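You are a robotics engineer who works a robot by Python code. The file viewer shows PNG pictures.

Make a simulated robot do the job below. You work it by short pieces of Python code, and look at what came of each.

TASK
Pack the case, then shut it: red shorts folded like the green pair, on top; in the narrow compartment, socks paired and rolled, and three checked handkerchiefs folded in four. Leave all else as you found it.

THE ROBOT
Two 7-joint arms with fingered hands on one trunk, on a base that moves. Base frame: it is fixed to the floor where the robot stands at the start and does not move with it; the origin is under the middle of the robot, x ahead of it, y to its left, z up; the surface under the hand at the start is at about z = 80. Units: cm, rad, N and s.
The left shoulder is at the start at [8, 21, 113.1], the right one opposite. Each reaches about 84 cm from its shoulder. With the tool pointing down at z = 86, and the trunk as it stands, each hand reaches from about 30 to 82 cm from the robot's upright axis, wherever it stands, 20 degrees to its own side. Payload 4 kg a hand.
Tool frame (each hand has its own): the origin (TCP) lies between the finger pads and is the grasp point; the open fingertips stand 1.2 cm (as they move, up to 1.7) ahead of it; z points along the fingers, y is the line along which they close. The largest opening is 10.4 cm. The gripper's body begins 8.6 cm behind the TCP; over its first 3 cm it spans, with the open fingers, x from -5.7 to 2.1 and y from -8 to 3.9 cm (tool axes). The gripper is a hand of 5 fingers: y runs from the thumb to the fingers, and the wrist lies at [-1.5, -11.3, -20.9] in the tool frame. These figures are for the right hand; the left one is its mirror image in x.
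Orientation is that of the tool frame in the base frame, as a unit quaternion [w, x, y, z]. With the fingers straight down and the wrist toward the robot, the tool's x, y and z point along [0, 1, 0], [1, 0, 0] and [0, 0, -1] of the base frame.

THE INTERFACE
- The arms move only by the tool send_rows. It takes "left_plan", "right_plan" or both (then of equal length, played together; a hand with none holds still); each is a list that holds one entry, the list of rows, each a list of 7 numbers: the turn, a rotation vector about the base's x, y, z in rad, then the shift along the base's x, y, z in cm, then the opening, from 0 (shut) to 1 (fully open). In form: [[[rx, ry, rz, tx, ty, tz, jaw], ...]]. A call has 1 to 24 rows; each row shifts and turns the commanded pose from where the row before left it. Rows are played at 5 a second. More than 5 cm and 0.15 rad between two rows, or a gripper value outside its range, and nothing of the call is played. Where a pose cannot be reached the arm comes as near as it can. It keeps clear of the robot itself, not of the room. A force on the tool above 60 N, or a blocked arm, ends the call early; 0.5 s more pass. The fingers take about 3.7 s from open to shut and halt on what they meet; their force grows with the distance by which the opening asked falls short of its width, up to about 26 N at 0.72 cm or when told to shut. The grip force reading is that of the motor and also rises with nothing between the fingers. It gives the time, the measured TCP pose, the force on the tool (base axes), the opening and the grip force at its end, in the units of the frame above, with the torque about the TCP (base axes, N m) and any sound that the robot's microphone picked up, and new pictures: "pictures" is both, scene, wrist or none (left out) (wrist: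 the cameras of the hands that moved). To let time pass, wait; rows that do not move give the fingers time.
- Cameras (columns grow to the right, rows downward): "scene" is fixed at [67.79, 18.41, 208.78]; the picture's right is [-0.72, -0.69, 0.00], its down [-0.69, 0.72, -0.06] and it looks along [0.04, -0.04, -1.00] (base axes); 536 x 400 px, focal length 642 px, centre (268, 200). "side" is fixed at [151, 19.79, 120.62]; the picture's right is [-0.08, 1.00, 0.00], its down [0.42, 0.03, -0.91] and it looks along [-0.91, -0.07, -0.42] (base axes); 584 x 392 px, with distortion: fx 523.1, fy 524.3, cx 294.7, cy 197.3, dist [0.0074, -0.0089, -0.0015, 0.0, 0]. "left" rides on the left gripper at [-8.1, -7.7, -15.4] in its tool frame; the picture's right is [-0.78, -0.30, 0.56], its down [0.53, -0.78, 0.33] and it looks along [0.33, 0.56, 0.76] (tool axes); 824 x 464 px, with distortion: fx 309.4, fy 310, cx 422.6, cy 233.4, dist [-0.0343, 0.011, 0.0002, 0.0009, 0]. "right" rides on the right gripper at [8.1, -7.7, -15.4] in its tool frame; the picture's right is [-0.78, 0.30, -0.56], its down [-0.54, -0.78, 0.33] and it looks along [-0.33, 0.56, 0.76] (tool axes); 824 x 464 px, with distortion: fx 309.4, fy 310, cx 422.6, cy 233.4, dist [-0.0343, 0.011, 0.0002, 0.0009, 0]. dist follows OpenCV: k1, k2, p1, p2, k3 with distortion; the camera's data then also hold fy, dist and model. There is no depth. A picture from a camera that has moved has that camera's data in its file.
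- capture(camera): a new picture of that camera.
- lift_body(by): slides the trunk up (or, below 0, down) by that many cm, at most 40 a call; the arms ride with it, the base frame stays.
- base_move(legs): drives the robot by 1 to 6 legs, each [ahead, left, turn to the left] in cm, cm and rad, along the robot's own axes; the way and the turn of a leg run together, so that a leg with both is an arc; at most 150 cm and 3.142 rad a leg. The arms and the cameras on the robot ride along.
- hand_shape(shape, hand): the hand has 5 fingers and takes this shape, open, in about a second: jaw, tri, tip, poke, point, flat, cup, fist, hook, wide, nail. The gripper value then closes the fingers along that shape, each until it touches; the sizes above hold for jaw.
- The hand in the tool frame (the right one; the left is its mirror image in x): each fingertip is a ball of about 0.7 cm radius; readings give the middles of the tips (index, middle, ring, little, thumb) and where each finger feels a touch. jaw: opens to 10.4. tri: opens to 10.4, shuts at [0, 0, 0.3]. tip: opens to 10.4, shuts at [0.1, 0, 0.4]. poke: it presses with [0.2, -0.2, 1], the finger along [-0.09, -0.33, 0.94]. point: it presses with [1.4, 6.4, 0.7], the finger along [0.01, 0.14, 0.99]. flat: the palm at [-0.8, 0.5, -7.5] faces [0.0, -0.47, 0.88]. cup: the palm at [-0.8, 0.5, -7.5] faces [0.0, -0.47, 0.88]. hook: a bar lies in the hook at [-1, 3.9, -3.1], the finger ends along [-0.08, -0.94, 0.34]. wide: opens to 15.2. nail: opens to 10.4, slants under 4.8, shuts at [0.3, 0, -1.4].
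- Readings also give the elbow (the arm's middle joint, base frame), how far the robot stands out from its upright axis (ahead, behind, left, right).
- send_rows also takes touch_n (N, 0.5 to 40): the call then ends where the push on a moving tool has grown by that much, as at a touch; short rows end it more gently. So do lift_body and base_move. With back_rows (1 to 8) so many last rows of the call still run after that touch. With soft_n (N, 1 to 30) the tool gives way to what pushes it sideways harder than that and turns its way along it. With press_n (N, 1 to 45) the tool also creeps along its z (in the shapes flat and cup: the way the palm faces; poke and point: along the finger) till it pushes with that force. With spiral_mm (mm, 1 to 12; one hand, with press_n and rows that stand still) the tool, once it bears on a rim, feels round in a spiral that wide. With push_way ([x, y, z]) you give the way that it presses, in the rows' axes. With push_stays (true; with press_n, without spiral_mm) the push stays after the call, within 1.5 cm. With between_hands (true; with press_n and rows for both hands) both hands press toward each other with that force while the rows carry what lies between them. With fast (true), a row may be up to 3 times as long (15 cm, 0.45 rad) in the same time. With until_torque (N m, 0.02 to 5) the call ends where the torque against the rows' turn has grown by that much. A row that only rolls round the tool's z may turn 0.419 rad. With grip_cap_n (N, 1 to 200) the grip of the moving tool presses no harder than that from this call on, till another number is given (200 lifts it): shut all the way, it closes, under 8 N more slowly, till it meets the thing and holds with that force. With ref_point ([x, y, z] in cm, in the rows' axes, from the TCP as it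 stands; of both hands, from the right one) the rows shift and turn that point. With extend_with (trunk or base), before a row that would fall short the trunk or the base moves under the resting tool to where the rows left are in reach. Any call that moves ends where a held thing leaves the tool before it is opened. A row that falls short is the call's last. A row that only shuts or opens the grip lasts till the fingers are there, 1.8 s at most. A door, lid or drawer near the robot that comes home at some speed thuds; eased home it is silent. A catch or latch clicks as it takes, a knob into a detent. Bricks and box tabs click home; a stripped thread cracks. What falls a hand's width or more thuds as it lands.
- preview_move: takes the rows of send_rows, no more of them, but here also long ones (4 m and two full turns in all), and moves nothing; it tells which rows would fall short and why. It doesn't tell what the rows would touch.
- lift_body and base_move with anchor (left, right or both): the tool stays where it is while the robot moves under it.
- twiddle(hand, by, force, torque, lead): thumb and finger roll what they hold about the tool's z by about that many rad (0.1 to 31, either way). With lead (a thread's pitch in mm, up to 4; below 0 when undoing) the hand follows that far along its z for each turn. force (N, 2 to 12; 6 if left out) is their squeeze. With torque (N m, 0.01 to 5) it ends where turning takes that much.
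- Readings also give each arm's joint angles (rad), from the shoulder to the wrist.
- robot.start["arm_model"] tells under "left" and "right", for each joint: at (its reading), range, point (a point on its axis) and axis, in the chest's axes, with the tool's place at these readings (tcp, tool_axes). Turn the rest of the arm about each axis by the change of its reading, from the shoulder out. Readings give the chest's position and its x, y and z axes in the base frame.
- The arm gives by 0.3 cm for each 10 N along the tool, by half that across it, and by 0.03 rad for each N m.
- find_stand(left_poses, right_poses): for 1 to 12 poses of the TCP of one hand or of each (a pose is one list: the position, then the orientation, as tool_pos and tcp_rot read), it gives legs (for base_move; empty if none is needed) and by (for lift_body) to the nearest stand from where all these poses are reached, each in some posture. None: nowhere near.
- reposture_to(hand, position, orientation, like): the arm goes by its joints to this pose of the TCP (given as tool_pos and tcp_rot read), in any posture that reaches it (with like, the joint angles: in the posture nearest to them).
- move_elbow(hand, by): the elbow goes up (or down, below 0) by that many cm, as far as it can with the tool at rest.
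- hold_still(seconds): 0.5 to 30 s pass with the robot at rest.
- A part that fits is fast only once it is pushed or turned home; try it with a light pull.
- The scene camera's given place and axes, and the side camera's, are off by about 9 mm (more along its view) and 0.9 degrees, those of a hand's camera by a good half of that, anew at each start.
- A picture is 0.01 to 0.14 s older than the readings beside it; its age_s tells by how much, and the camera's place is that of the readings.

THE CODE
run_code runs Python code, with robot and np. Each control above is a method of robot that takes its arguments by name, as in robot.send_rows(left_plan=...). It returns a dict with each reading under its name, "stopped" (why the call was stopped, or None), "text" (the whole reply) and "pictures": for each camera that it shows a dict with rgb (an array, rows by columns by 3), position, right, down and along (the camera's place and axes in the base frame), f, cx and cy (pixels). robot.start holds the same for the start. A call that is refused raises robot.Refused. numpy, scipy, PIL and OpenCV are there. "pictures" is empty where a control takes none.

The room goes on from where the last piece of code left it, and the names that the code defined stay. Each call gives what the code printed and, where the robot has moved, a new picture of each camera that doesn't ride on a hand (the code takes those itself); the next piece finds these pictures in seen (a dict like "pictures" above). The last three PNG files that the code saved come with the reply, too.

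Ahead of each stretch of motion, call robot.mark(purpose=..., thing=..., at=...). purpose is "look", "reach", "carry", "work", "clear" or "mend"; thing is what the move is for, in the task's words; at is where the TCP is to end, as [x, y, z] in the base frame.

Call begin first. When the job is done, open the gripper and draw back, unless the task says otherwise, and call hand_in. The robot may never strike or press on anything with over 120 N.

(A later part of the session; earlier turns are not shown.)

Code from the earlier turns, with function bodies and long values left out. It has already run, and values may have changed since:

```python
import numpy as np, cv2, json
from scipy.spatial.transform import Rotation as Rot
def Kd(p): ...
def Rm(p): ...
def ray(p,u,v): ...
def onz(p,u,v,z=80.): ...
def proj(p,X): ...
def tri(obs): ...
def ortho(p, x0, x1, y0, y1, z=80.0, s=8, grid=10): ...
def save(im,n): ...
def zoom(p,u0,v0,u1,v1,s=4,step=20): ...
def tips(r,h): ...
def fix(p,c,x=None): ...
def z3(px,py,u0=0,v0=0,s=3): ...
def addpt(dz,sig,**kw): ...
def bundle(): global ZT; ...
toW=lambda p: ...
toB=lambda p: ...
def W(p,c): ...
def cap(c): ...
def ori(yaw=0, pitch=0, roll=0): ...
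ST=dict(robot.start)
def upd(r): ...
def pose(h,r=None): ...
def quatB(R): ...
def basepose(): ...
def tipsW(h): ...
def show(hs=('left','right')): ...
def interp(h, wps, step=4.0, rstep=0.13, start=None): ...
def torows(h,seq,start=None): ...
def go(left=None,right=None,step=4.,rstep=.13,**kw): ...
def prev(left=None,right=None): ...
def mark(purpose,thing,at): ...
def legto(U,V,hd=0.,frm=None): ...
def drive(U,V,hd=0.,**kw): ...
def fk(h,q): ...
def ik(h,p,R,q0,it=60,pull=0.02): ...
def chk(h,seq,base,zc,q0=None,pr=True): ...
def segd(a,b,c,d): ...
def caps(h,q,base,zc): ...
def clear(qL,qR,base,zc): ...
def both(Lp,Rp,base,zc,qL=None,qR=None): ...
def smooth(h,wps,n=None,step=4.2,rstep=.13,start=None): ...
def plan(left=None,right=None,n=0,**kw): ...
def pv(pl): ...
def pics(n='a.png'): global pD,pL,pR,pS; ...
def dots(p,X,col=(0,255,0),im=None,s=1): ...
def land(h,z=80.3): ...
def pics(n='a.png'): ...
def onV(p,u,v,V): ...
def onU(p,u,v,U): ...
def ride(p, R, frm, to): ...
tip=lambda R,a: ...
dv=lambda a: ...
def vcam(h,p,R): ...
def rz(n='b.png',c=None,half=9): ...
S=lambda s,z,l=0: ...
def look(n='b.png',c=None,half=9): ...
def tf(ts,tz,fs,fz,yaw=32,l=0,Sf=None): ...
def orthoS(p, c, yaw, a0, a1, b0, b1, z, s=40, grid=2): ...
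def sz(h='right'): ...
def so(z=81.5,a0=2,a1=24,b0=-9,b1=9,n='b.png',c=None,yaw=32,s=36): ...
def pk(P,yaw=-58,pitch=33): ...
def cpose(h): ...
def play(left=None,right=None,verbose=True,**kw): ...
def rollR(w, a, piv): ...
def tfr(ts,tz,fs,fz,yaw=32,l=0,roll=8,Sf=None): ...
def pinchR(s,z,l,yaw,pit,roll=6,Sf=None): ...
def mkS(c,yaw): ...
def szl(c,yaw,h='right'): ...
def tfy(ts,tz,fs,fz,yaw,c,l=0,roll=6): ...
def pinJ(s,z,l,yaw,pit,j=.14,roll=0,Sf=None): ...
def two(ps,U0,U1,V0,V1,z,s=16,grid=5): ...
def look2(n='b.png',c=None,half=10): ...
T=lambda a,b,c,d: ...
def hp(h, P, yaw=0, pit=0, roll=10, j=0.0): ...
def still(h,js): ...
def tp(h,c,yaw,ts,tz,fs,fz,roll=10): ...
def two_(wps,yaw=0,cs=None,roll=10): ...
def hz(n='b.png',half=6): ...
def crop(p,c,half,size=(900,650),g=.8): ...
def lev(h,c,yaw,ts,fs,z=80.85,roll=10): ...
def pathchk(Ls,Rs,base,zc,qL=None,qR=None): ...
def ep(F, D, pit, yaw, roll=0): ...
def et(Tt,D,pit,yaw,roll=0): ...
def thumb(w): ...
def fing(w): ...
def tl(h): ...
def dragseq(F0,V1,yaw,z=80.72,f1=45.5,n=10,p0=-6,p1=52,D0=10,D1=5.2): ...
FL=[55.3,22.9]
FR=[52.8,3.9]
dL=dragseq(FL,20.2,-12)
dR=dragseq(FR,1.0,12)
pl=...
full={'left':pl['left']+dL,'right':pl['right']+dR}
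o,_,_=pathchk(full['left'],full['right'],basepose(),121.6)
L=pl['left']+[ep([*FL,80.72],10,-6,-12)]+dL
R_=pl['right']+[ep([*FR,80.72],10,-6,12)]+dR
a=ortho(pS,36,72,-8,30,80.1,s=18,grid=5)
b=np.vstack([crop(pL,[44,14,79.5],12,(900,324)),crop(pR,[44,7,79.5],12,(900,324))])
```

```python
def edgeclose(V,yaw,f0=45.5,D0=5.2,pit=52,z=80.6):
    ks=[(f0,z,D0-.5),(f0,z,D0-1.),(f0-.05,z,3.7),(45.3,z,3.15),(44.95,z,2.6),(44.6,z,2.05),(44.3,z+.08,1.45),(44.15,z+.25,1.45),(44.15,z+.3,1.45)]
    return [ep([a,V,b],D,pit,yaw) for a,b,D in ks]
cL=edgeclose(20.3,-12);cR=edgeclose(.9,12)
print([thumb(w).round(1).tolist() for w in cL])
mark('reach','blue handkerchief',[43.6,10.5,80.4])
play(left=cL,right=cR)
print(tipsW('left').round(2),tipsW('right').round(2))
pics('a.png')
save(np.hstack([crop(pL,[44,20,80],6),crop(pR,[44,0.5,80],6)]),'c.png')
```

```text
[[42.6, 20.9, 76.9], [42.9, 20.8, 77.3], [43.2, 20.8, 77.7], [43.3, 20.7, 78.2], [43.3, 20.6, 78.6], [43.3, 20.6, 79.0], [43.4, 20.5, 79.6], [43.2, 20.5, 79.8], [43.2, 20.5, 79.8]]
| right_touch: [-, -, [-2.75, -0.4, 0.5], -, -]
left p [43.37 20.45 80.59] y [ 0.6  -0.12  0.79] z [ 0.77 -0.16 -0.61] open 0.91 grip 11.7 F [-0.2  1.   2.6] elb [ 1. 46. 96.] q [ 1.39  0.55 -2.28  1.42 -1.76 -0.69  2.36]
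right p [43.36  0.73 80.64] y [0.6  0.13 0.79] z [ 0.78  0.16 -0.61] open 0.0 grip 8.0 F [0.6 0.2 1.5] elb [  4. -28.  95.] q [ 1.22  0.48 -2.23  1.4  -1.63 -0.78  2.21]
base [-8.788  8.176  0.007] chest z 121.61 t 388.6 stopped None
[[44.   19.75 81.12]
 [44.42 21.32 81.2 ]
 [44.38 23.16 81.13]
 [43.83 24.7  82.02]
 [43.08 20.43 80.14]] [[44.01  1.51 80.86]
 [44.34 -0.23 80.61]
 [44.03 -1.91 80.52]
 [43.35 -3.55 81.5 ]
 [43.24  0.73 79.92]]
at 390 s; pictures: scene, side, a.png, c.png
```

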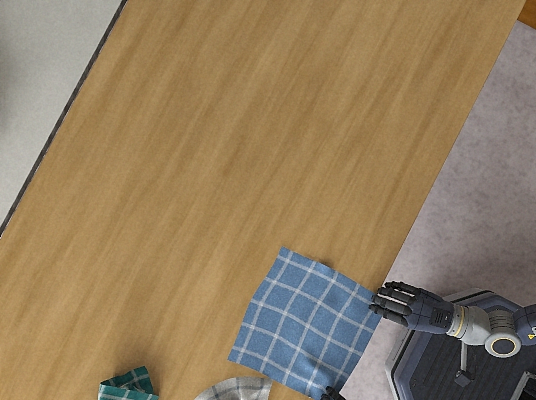

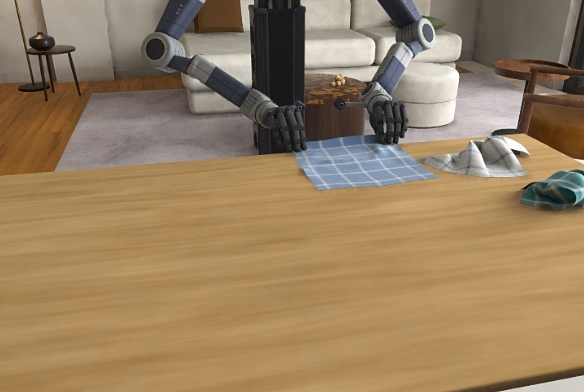

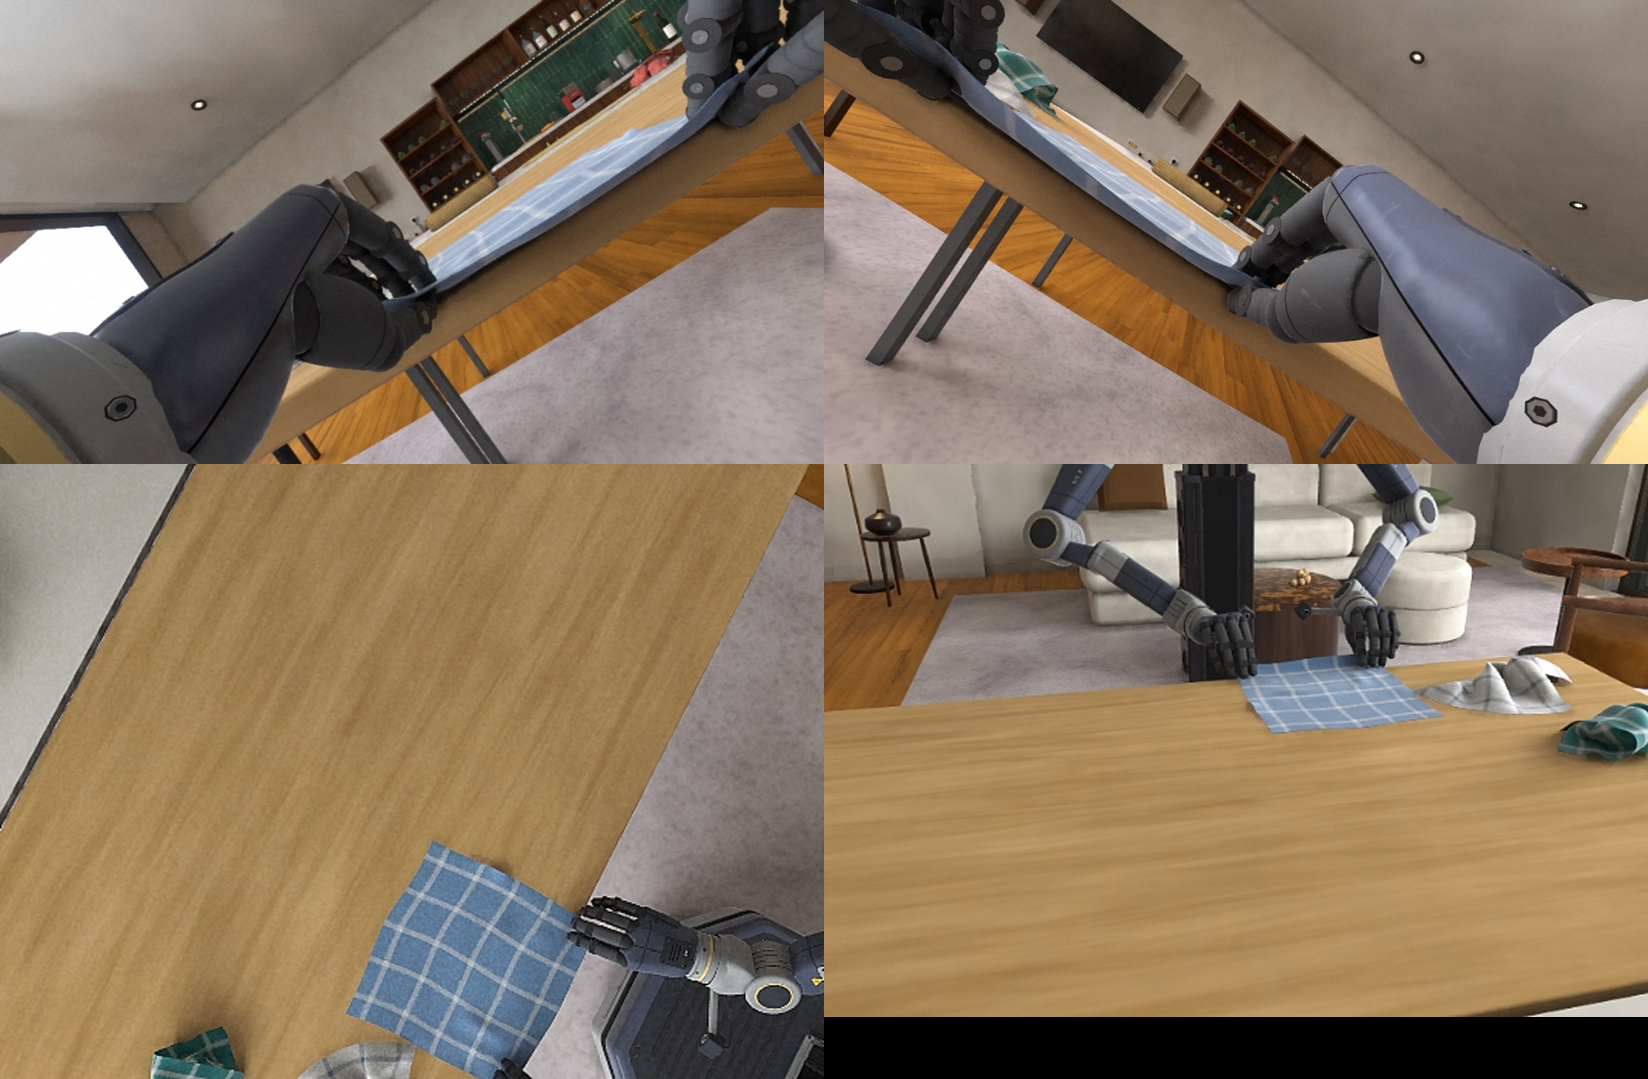

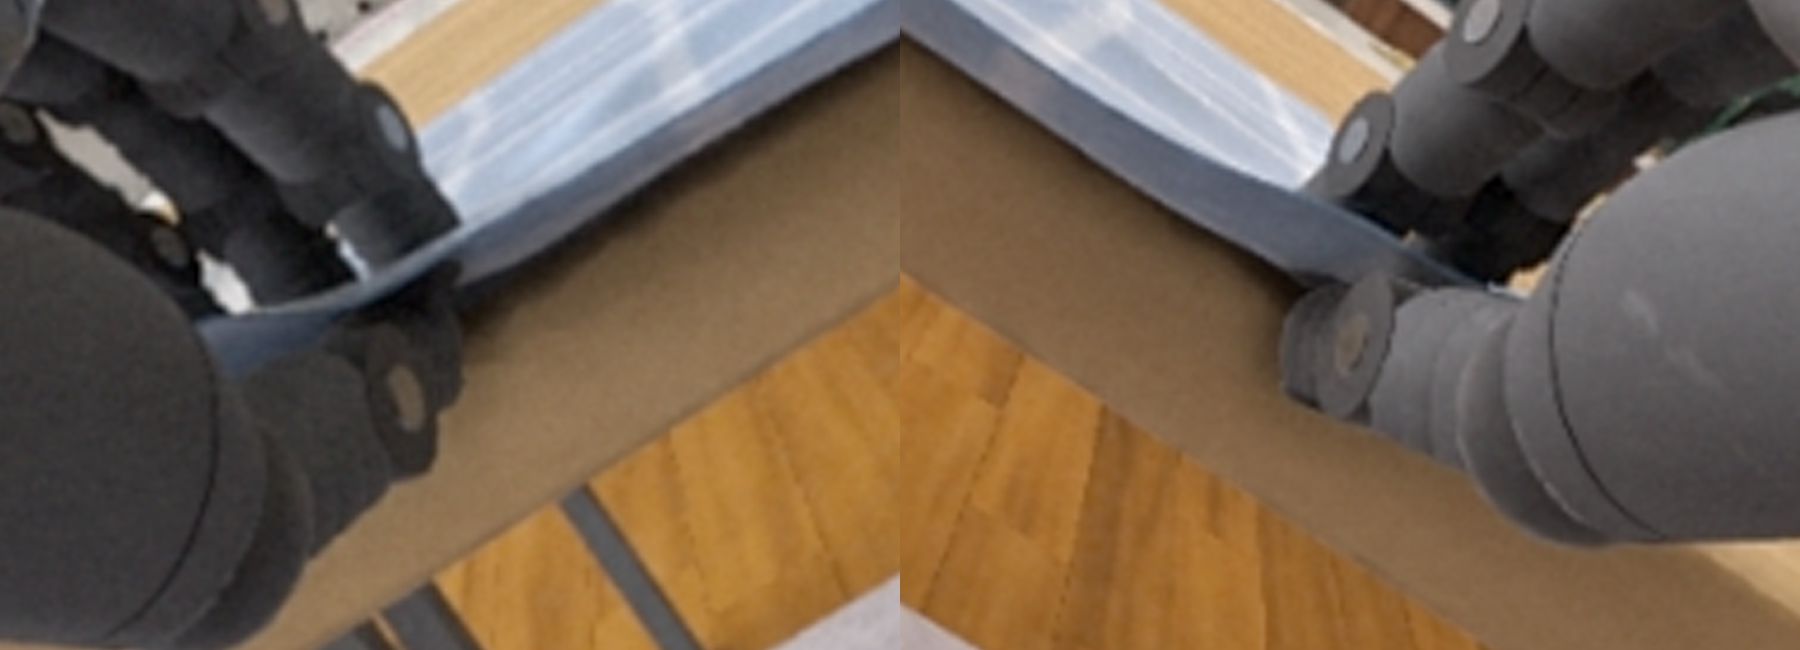

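```python
R0={h:pose(h)[1] for h in('left','right')};P0={h:pose(h)[0] for h in R0}
def rig(h,U,dV,z,pit,j=0.,p0=52):
    # both hands turn rigidly about V, so the hem between them is not strained
    return (np.array([U,P0[h][1]+dV,z]),Rot.from_rotvec([0,np.radians(p0-pit),0])*R0[h],j)
mark('work','blue handkerchief',[52.5,1.5,103.5])
pl=plan(**{h:[rig(h,43.6,0,82.2,50),rig(h,44.8,-.8,86.5,40)] for h in R0})
play(**pl)
pics('a.png')
```

```text
left p [44.85 19.66 86.5 ] y [ 0.75 -0.13  0.65] z [ 0.63 -0.16 -0.76] open 0.0 grip 13.5 F [-0.2 -0.   1.4] elb [ 1. 46. 96.] q [ 1.36  0.57 -2.06  1.73 -0.84 -0.49  1.47]
right p [44.85 -0.1  86.44] y [0.75 0.13 0.65] z [ 0.63  0.16 -0.76] open 0.0 grip 12.2 F [-0.4  1.3 -0.2] elb [  3. -28.  95.] q [ 1.27  0.51 -2.04  1.72 -0.87 -0.59  1.46]
base [-8.788  8.176  0.007] chest z 121.63 t 391.7 stopped None
at 393 s; pictures: scene, side, a.png
```

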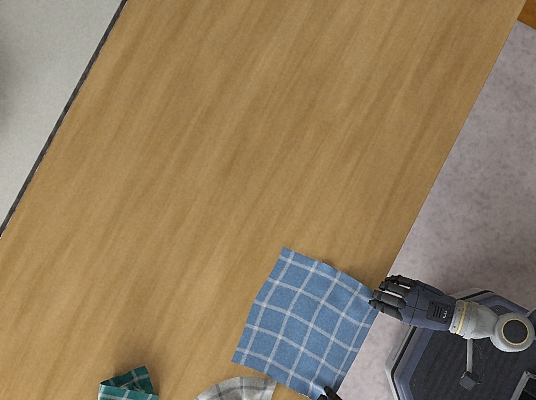

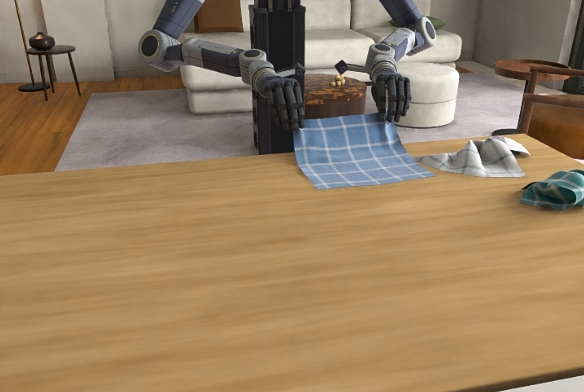

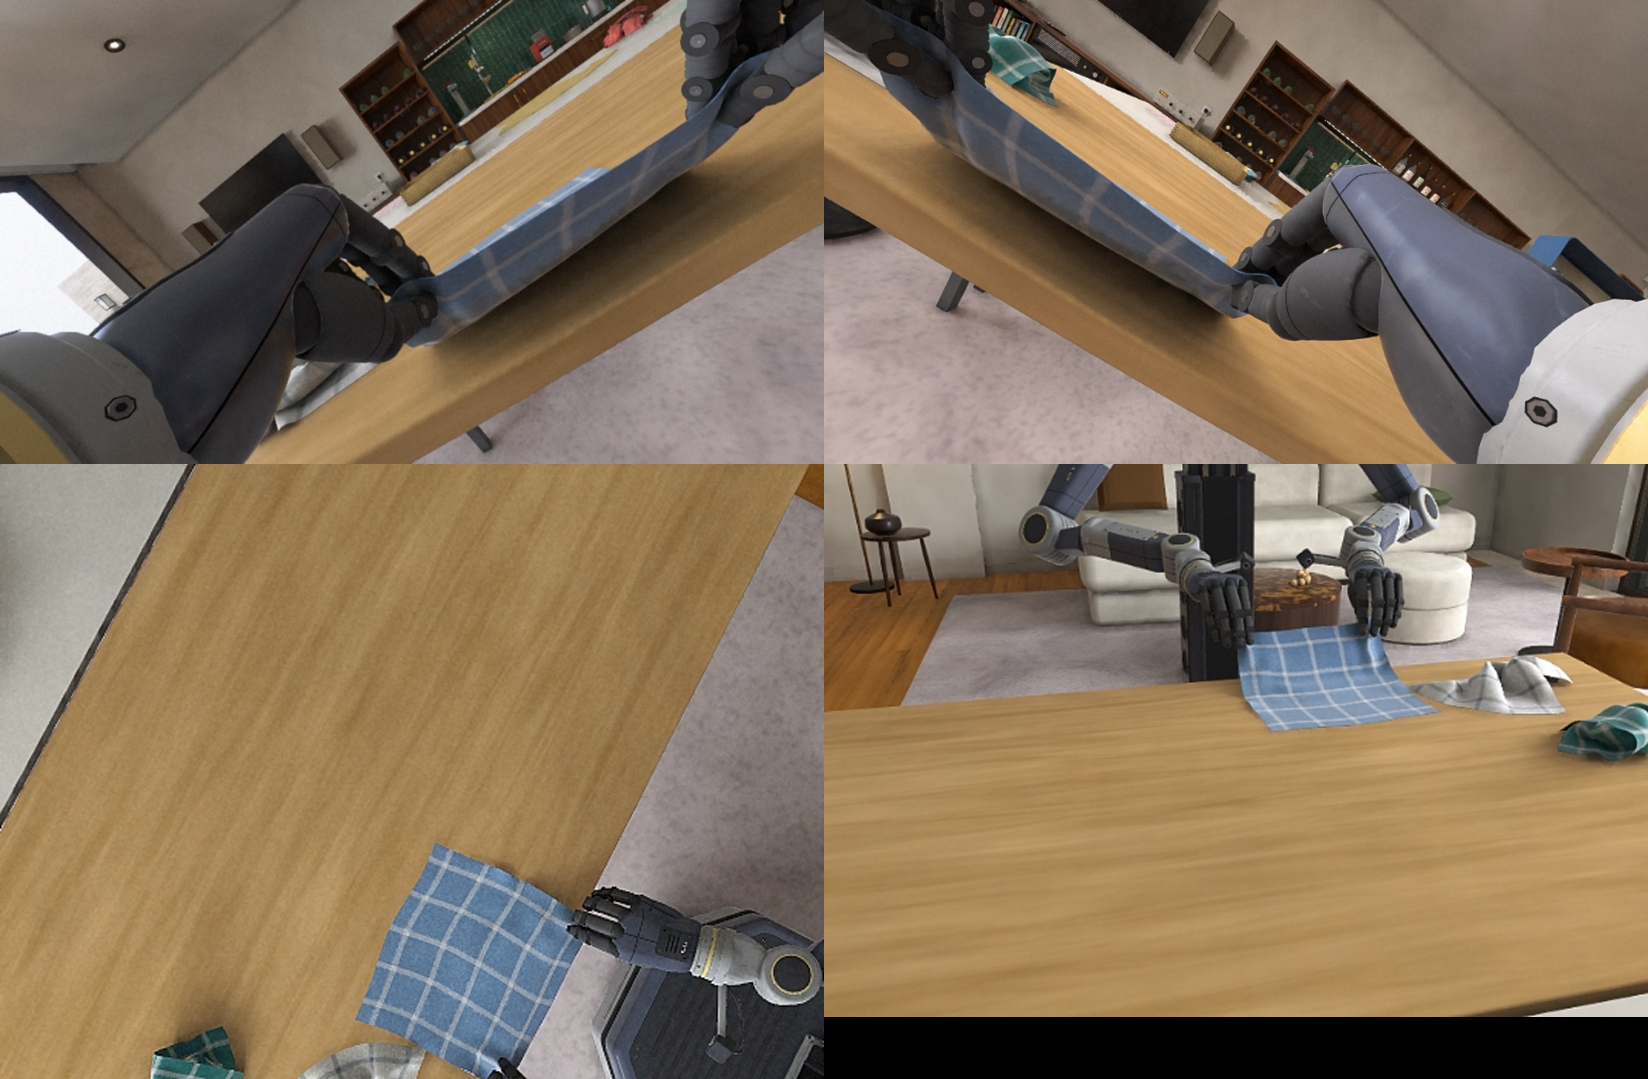

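```python
pl=plan(**{h:[rig(h,47.5,-3,94,25),rig(h,51.5,-8,102,12),rig(h,52.5,-9,104,10)] for h in R0})
pv(pl)
play(**pl)
pics('a.png')
```

```text
6 rows: every row is in reach
left fingertips at the last pose, as now bent (base frame): [[47.9, 25.6, 103.8], [47.3, 27.2, 103.7], [46.6, 28.9, 103.6], [46.3, 30.4, 104.6], [46.7, 25.9, 103.8]]
right fingertips at the last pose, as now bent (base frame): [[53.0, 8.1, 103.7], [53.3, 6.4, 103.5], [53.5, 4.7, 103.6], [54.4, 3.2, 104.6], [52.3, 7.1, 103.6]]
left p [ 52.48  11.51 103.93] y [ 0.98 -0.12  0.18] z [ 0.16 -0.16 -0.97] open 0.0 grip 14.0 F [ 1.1 -1.4  1.5] elb [ 25.  44. 115.] q [ 0.46  1.39 -1.36  1.55  0.78 -1.17  1.02]
right p [ 52.45  -8.25 103.89] y [0.97 0.13 0.18] z [ 0.16  0.16 -0.97] open 0.0 grip 13.6 F [-0.5  1.4  0. ] elb [ 18. -37. 117.] q [ 0.86  1.44 -1.43  1.64  1.01 -0.98  0.77]
base [-8.788  8.176  0.007] chest z 121.65 t 400.0 stopped None
at 402 s; pictures: scene, side, a.png
```

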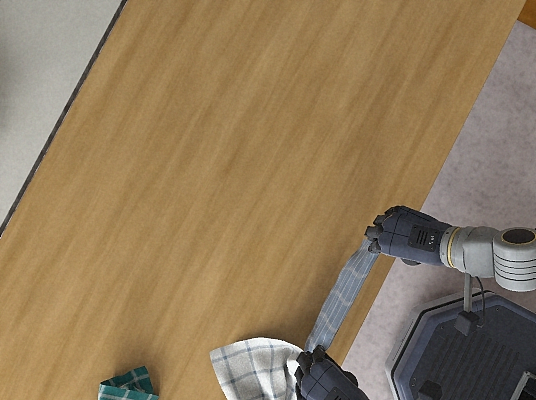

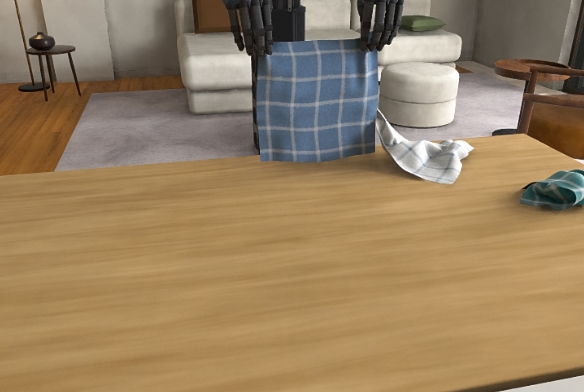

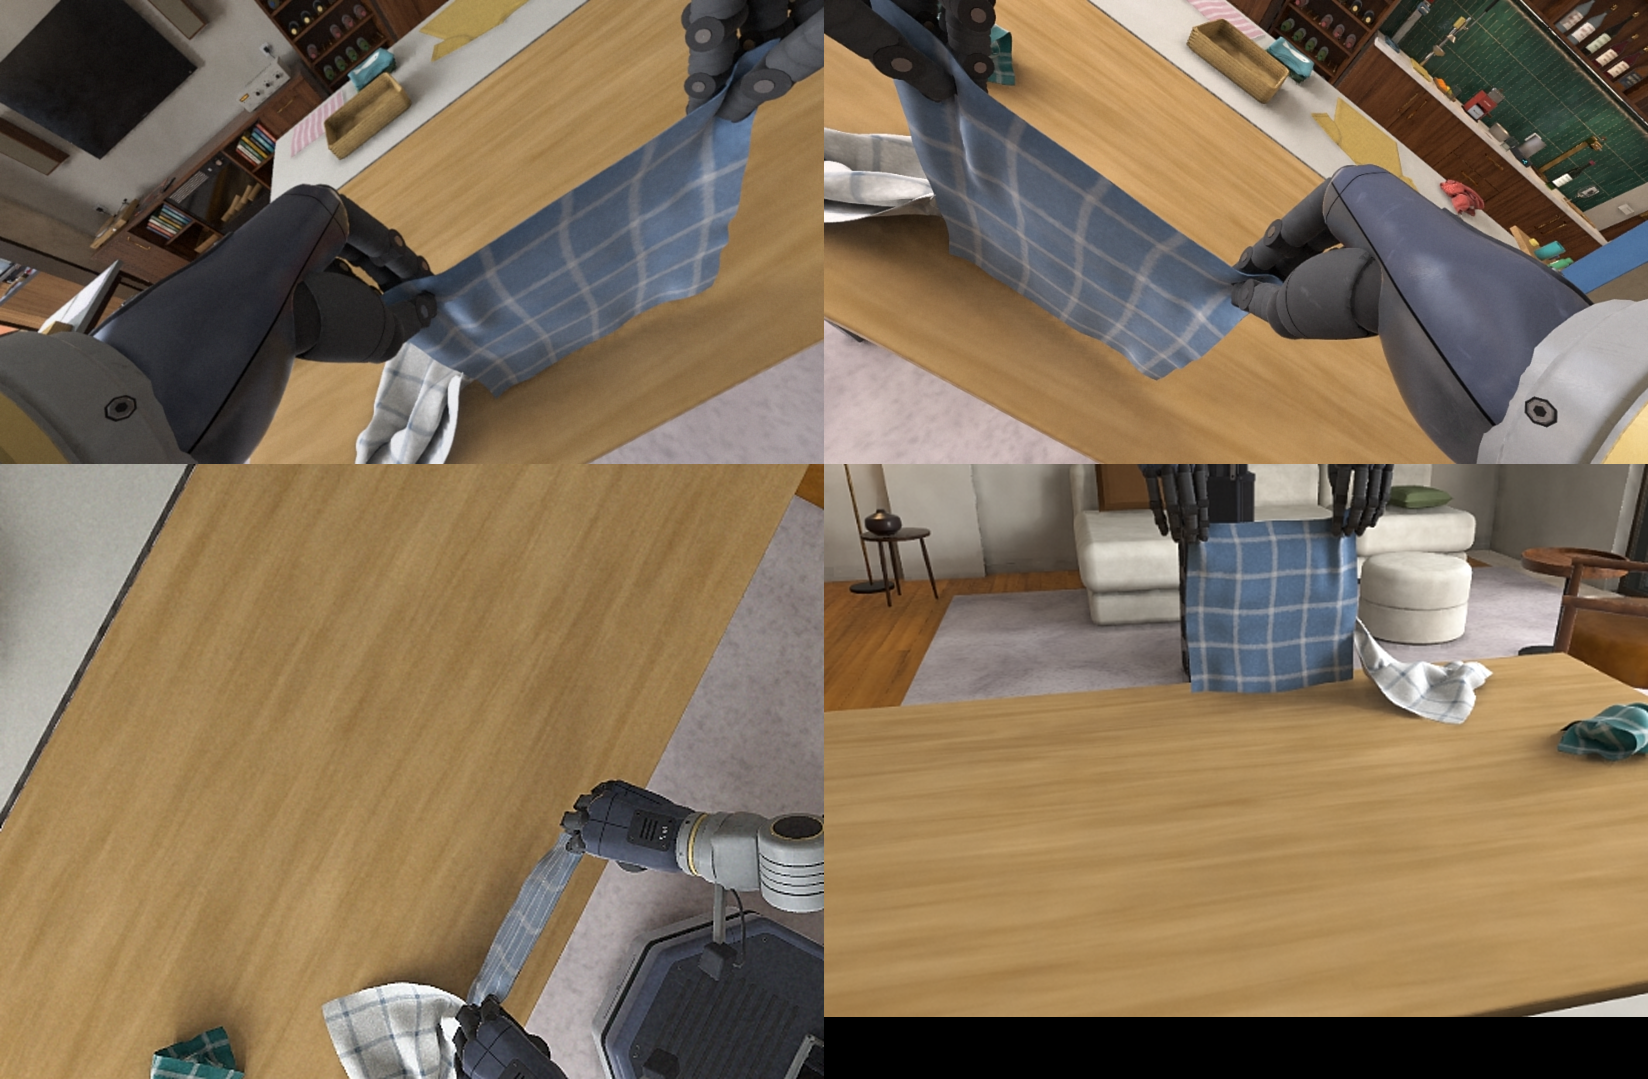

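```python
X=tri([(pL,464,377),(pR,936-824,200),(pD,1357-824,618-464)]);print(X)
X=np.array(X[0] if isinstance(X,tuple) else X)
save(np.vstack([np.hstack([crop(pL,X,5,(800,560)),crop(pR,X,5,(800,560))]),np.hstack([crop(pD,X,8,(800,560)),crop(pS,X,12,(800,560))])]),'b.png')
```

```text
(array([62.31294018, 28.80897929, 77.65846844]), [array([-68.5,   3.3]), array([ -2.6, -43.5]), array([-78. ,  27.5])])
at 402 s; pictures: b.png
```

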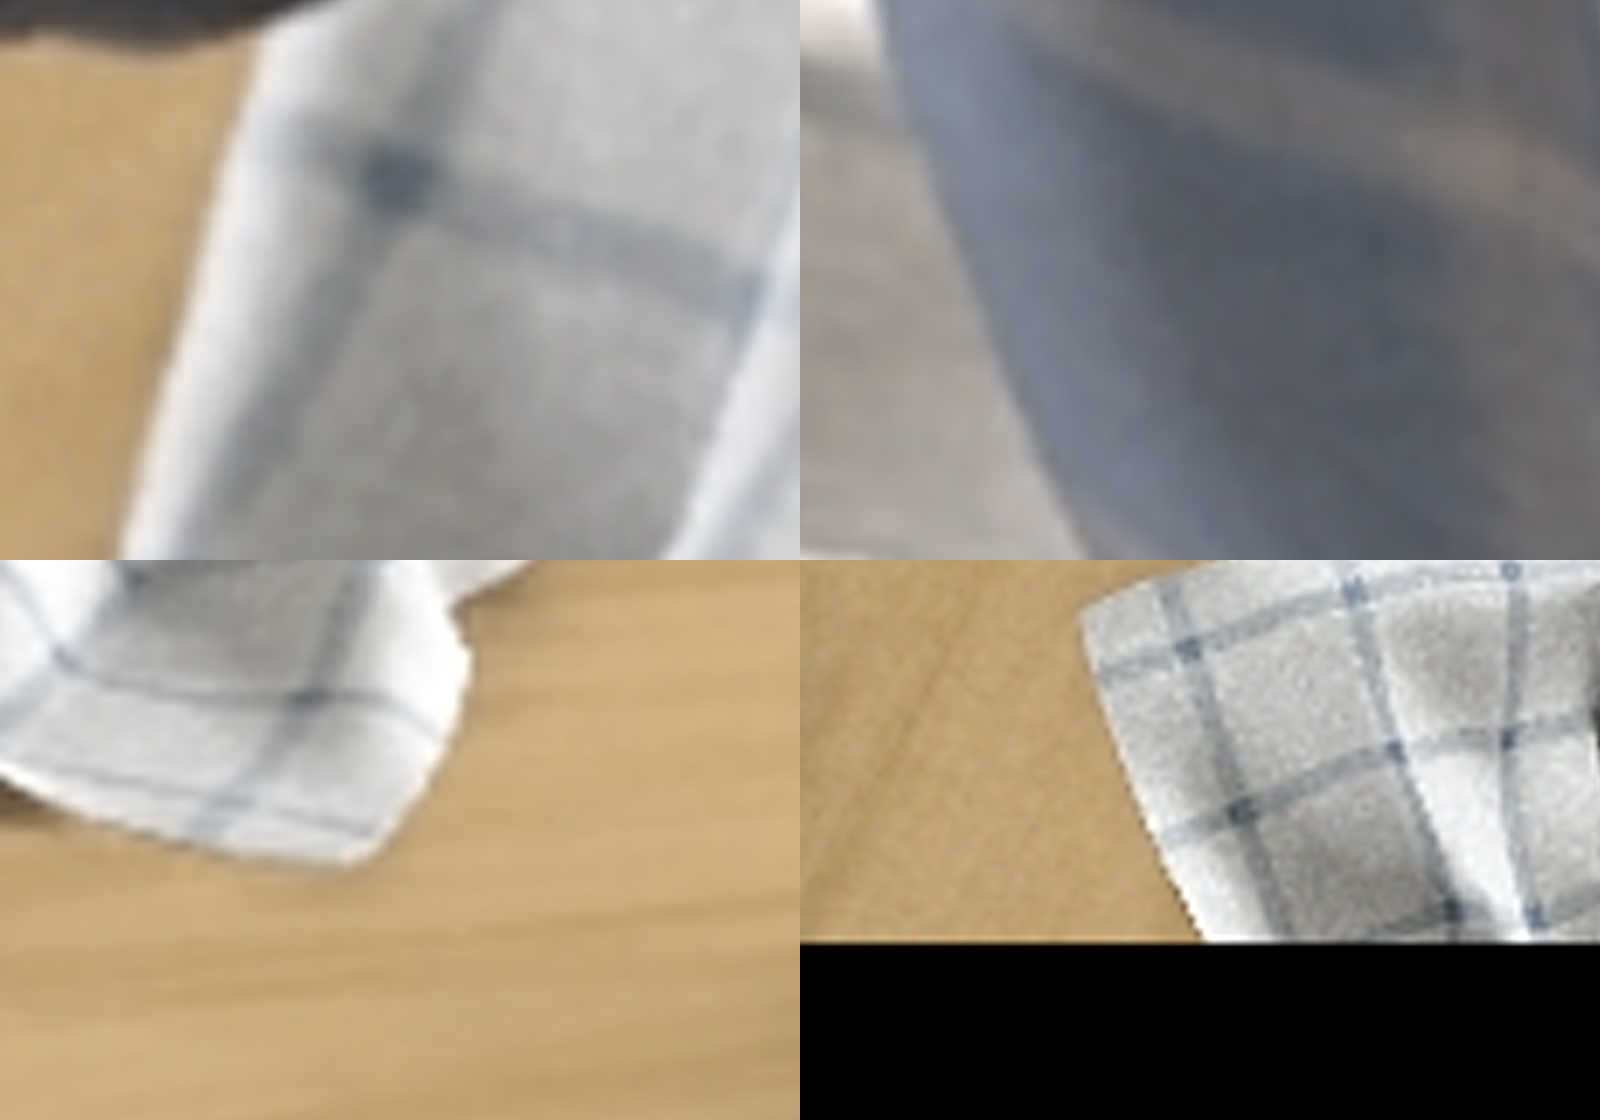

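```python
X=tri([(pL,464,377),(pR,936-824,200),(pD,378,110)]);print(X)
X=X[0]
save(np.vstack([np.hstack([crop(pL,X,5,(800,560)),crop(pR,X,5,(800,560))]),np.hstack([crop(pD,X,8,(800,560)),crop(pS,X,12,(800,560))])]),'b.png')
```

```text
(array([52.55669788, 14.85690698, 90.68889593]), [array([ 0.2, -0.9]), array([-2.7, -1.6]), array([-0.6,  0.5])])
at 402 s; pictures: b.png
```

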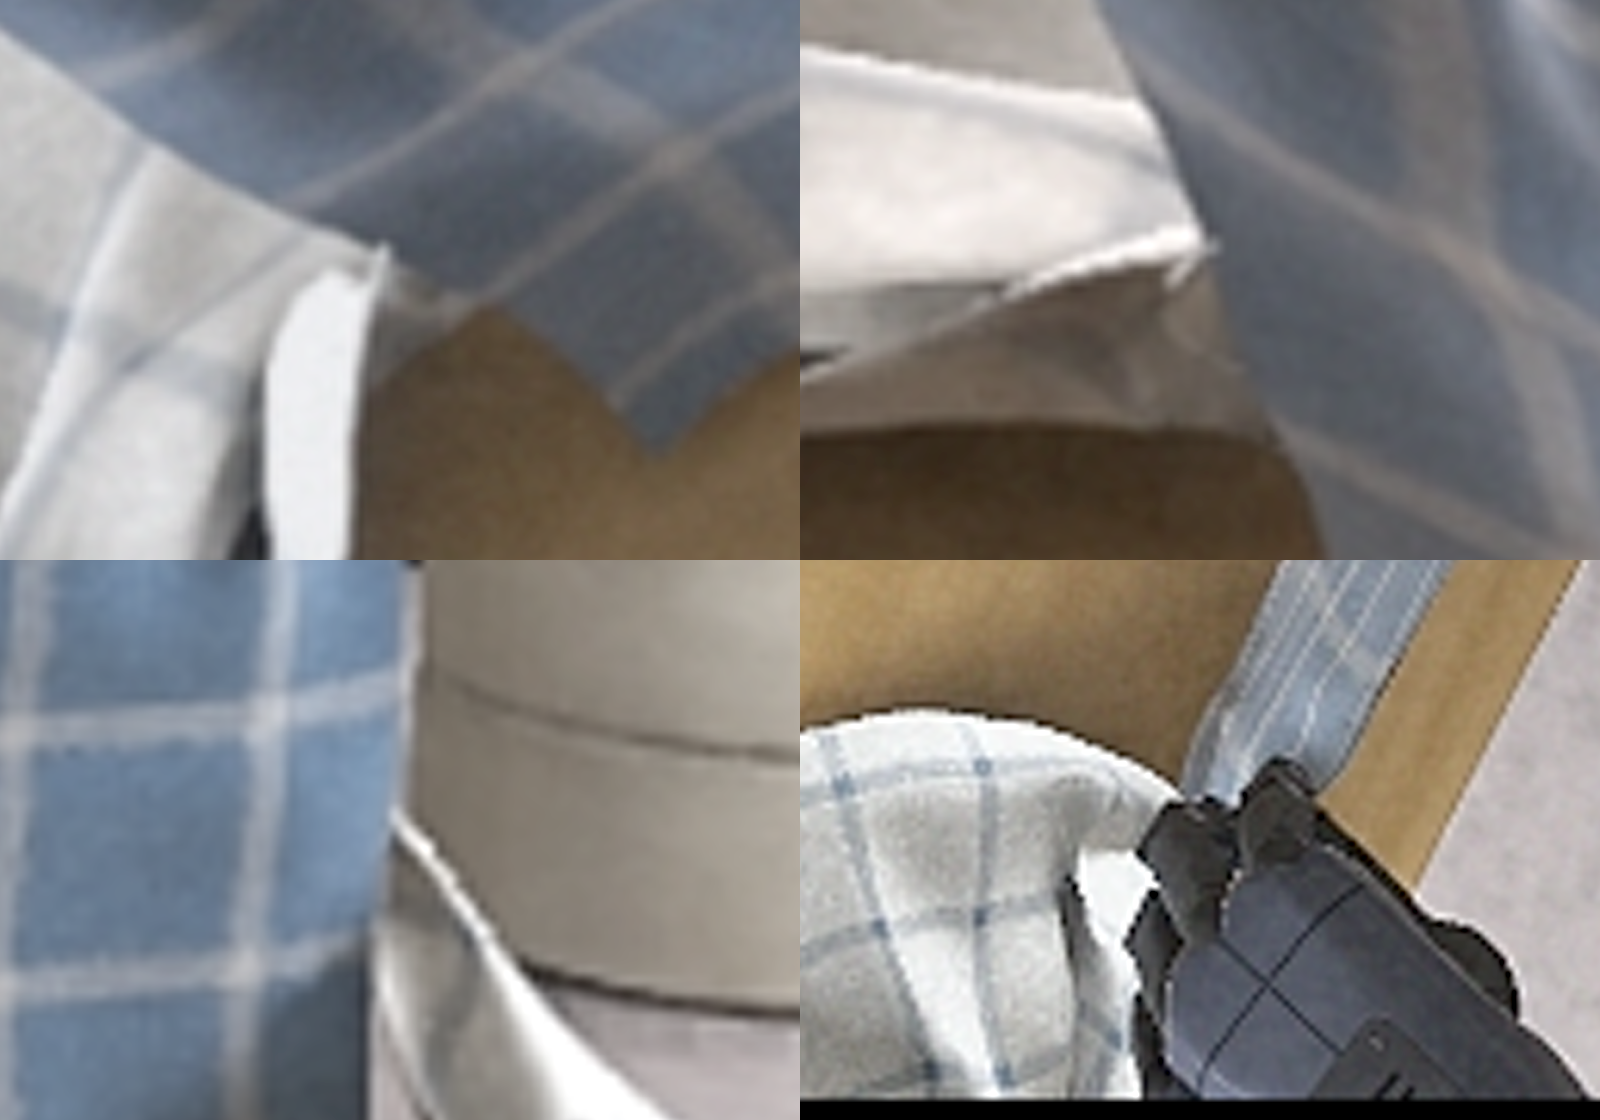

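```python
mark('work','blue handkerchief',[65.5,1.5,91.5])
pl=plan(**{h:[rig(h,54.3,-9,102.3,9),rig(h,60,-9,97,6),rig(h,65.6,-9,91.6,5)] for h in R0},step=2.6)
r=pv(pl)
if 'every row' in r['text']:
    play(**pl);pics('a.png')
```

```text
7 rows: every row is in reach
left fingertips at the last pose, as now bent (base frame): [[60.4, 29.3, 91.4], [59.8, 30.9, 91.3], [59.1, 32.6, 91.3], [58.9, 34.1, 92.3], [59.2, 29.8, 91.6]]
right fingertips at the last pose, as now bent (base frame): [[65.6, 11.9, 91.3], [65.9, 10.2, 91.1], [66.1, 8.4, 91.3], [67.0, 7.0, 92.2], [65.0, 10.9, 91.3]]
left p [65.45 11.45 91.65] y [ 0.99 -0.12  0.1 ] z [ 0.08 -0.16 -0.98] open 0.0 grip 14.4 F [-0.5  0.6  0.8] elb [ 28.  35. 112.] q [ 0.12  1.28 -1.33  0.68  0.97 -0.76  0.56]
right p [65.57 -8.25 91.67] y [0.99 0.12 0.11] z [ 0.09  0.17 -0.98] open 0.0 grip 14.1 F [ 0.5  3.2 -2.3] elb [ 25. -27. 113.] q [ 0.44  1.3  -1.44  0.8   1.21 -0.7   0.31]
base [-8.788  8.176  0.007] chest z 121.59 t 404.2 stopped None
at 406 s; pictures: scene, side, a.png
```

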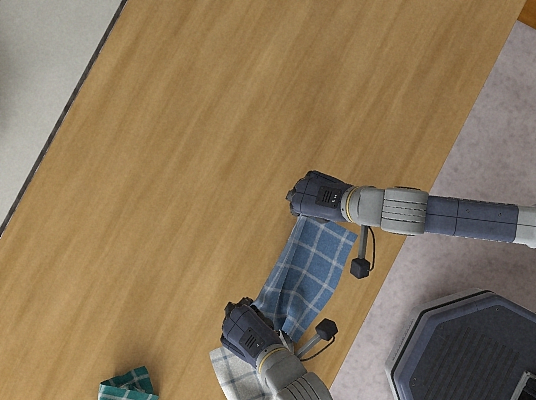

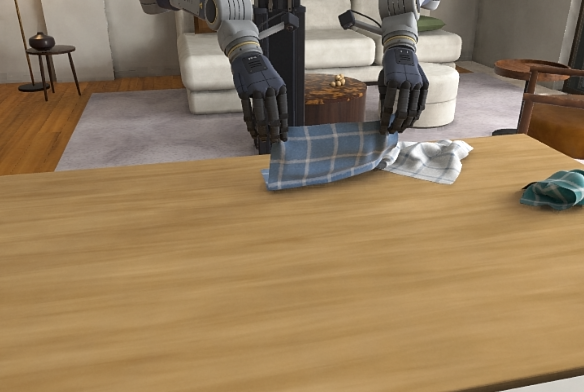

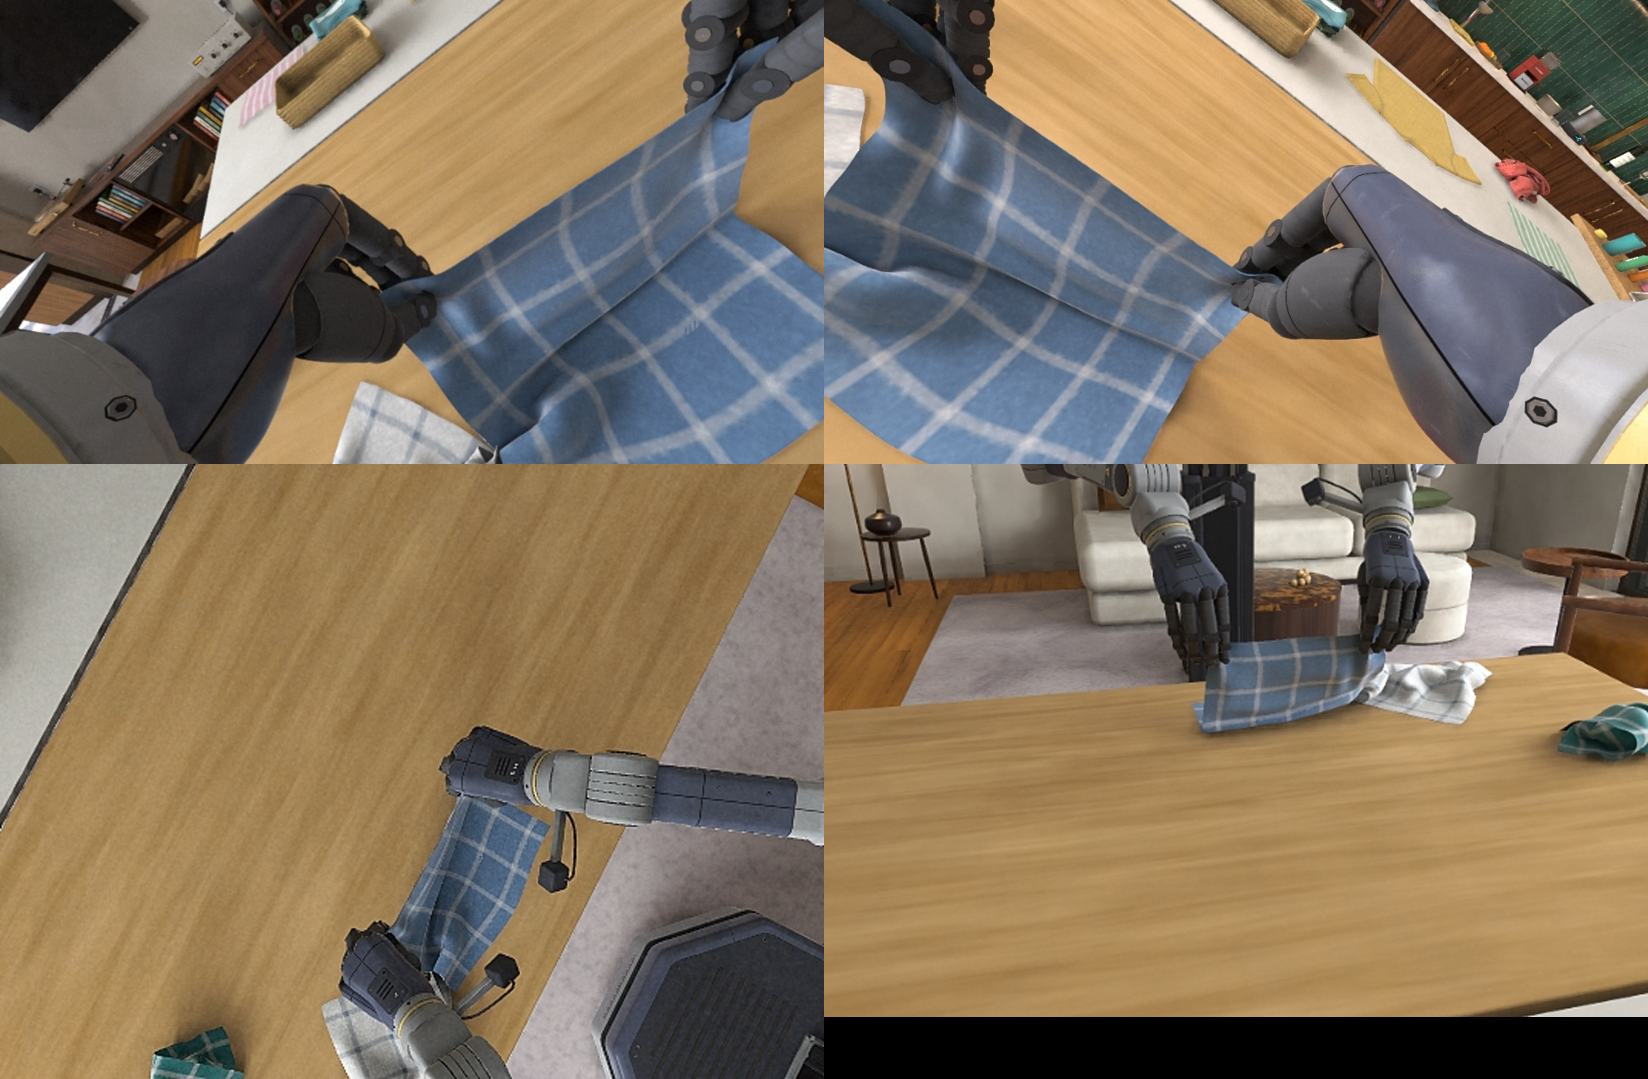

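```python
save(np.hstack([ortho(pS,44,76,-16,30,80.2,s=18,grid=5),crop(pD,[58,14,84],14,(800,576))]),'b.png')
save(np.hstack([crop(pL,[58,13,84],8,(800,600)),crop(pS,[58,13,84],10,(800,600))]),'c.png')
```

```text
at 406 s; pictures: b.png, c.png
```

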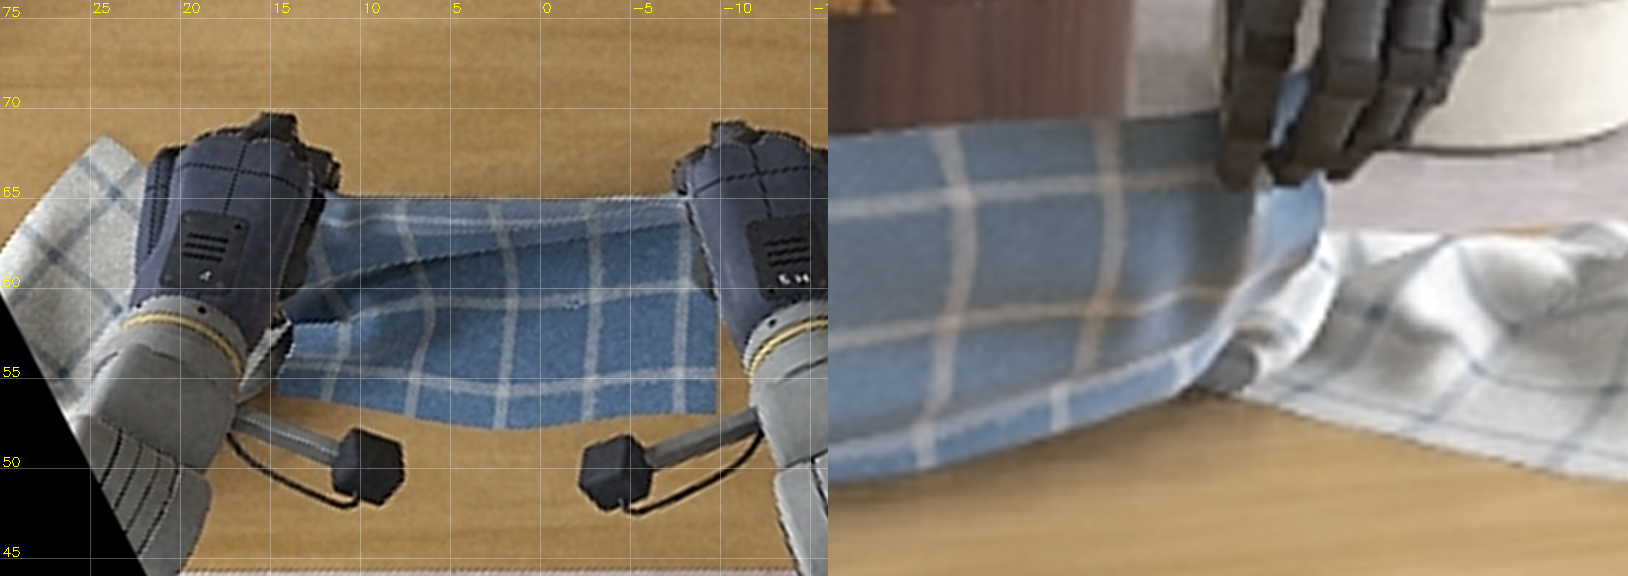

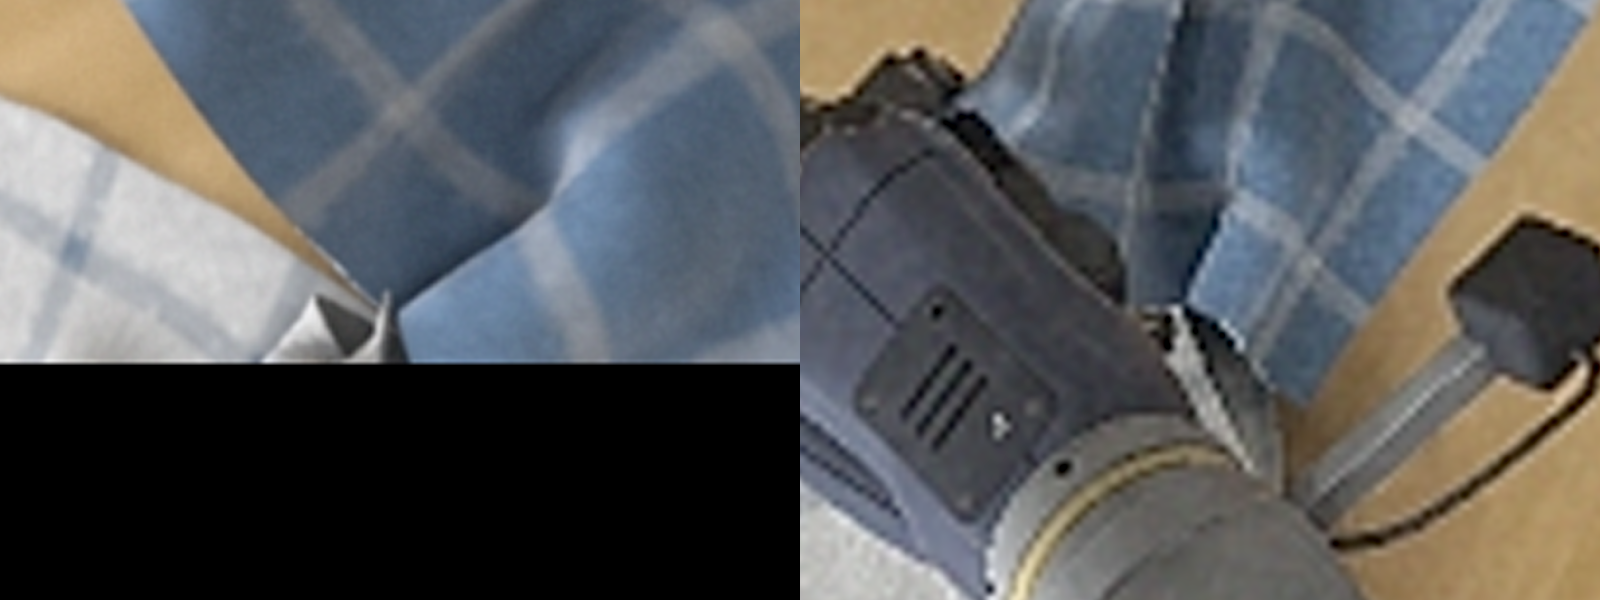

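```python
mark('mend','blue handkerchief',[43.5,1.5,80.8])
up=plan(**{h:[rig(h,66.8,-9,98,10),rig(h,68,-9,104,15)] for h in R0},step=3.2)
dn={h:smooth(h,[rig(h,65.5,-9,102.2,18),rig(h,55,-9,92,33),rig(h,46.3,-9,83.6,47),rig(h,43.3,-9,81.0,52)],n=12,start=up[h][-1]) for h in R0}
pl={h:up[h]+dn[h] for h in R0}
r=pv(pl)
if 'every row' in r['text']:
    play(**pl);pics('a.png')
```

```text
16 rows: every row is in reach
left fingertips at the last pose, as now bent (base frame): [[39.2, 22.9, 81.4], [38.7, 24.6, 81.3], [38.1, 26.2, 81.1], [37.1, 27.6, 81.9], [38.2, 23.4, 80.8]]
right fingertips at the last pose, as now bent (base frame): [[44.3, 5.5, 81.2], [44.8, 3.8, 80.9], [44.9, 2.1, 80.8], [45.2, 0.4, 81.8], [43.9, 4.6, 80.6]]
left p [43.34 11.5  81.04] y [ 0.6  -0.12  0.79] z [ 0.77 -0.16 -0.61] open 0.0 grip 14.1 F [0.4 0.6 4. ] elb [ 5. 42. 94.] q [ 1.01  0.44 -2.11  1.38 -1.54 -0.83  2.12]
right p [43.35 -8.19 80.98] y [0.6  0.12 0.79] z [ 0.78  0.16 -0.61] open 0.0 grip 14.3 F [-1.   0.4 -0.8] elb [-7. -6. 93.] q [ 0.92 -0.27 -0.59  1.45  1.97 -0.59 -2.22]
base [-8.788  8.176  0.007] chest z 121.62 t 411.7 stopped None
at 413 s; pictures: scene, side, a.png
```

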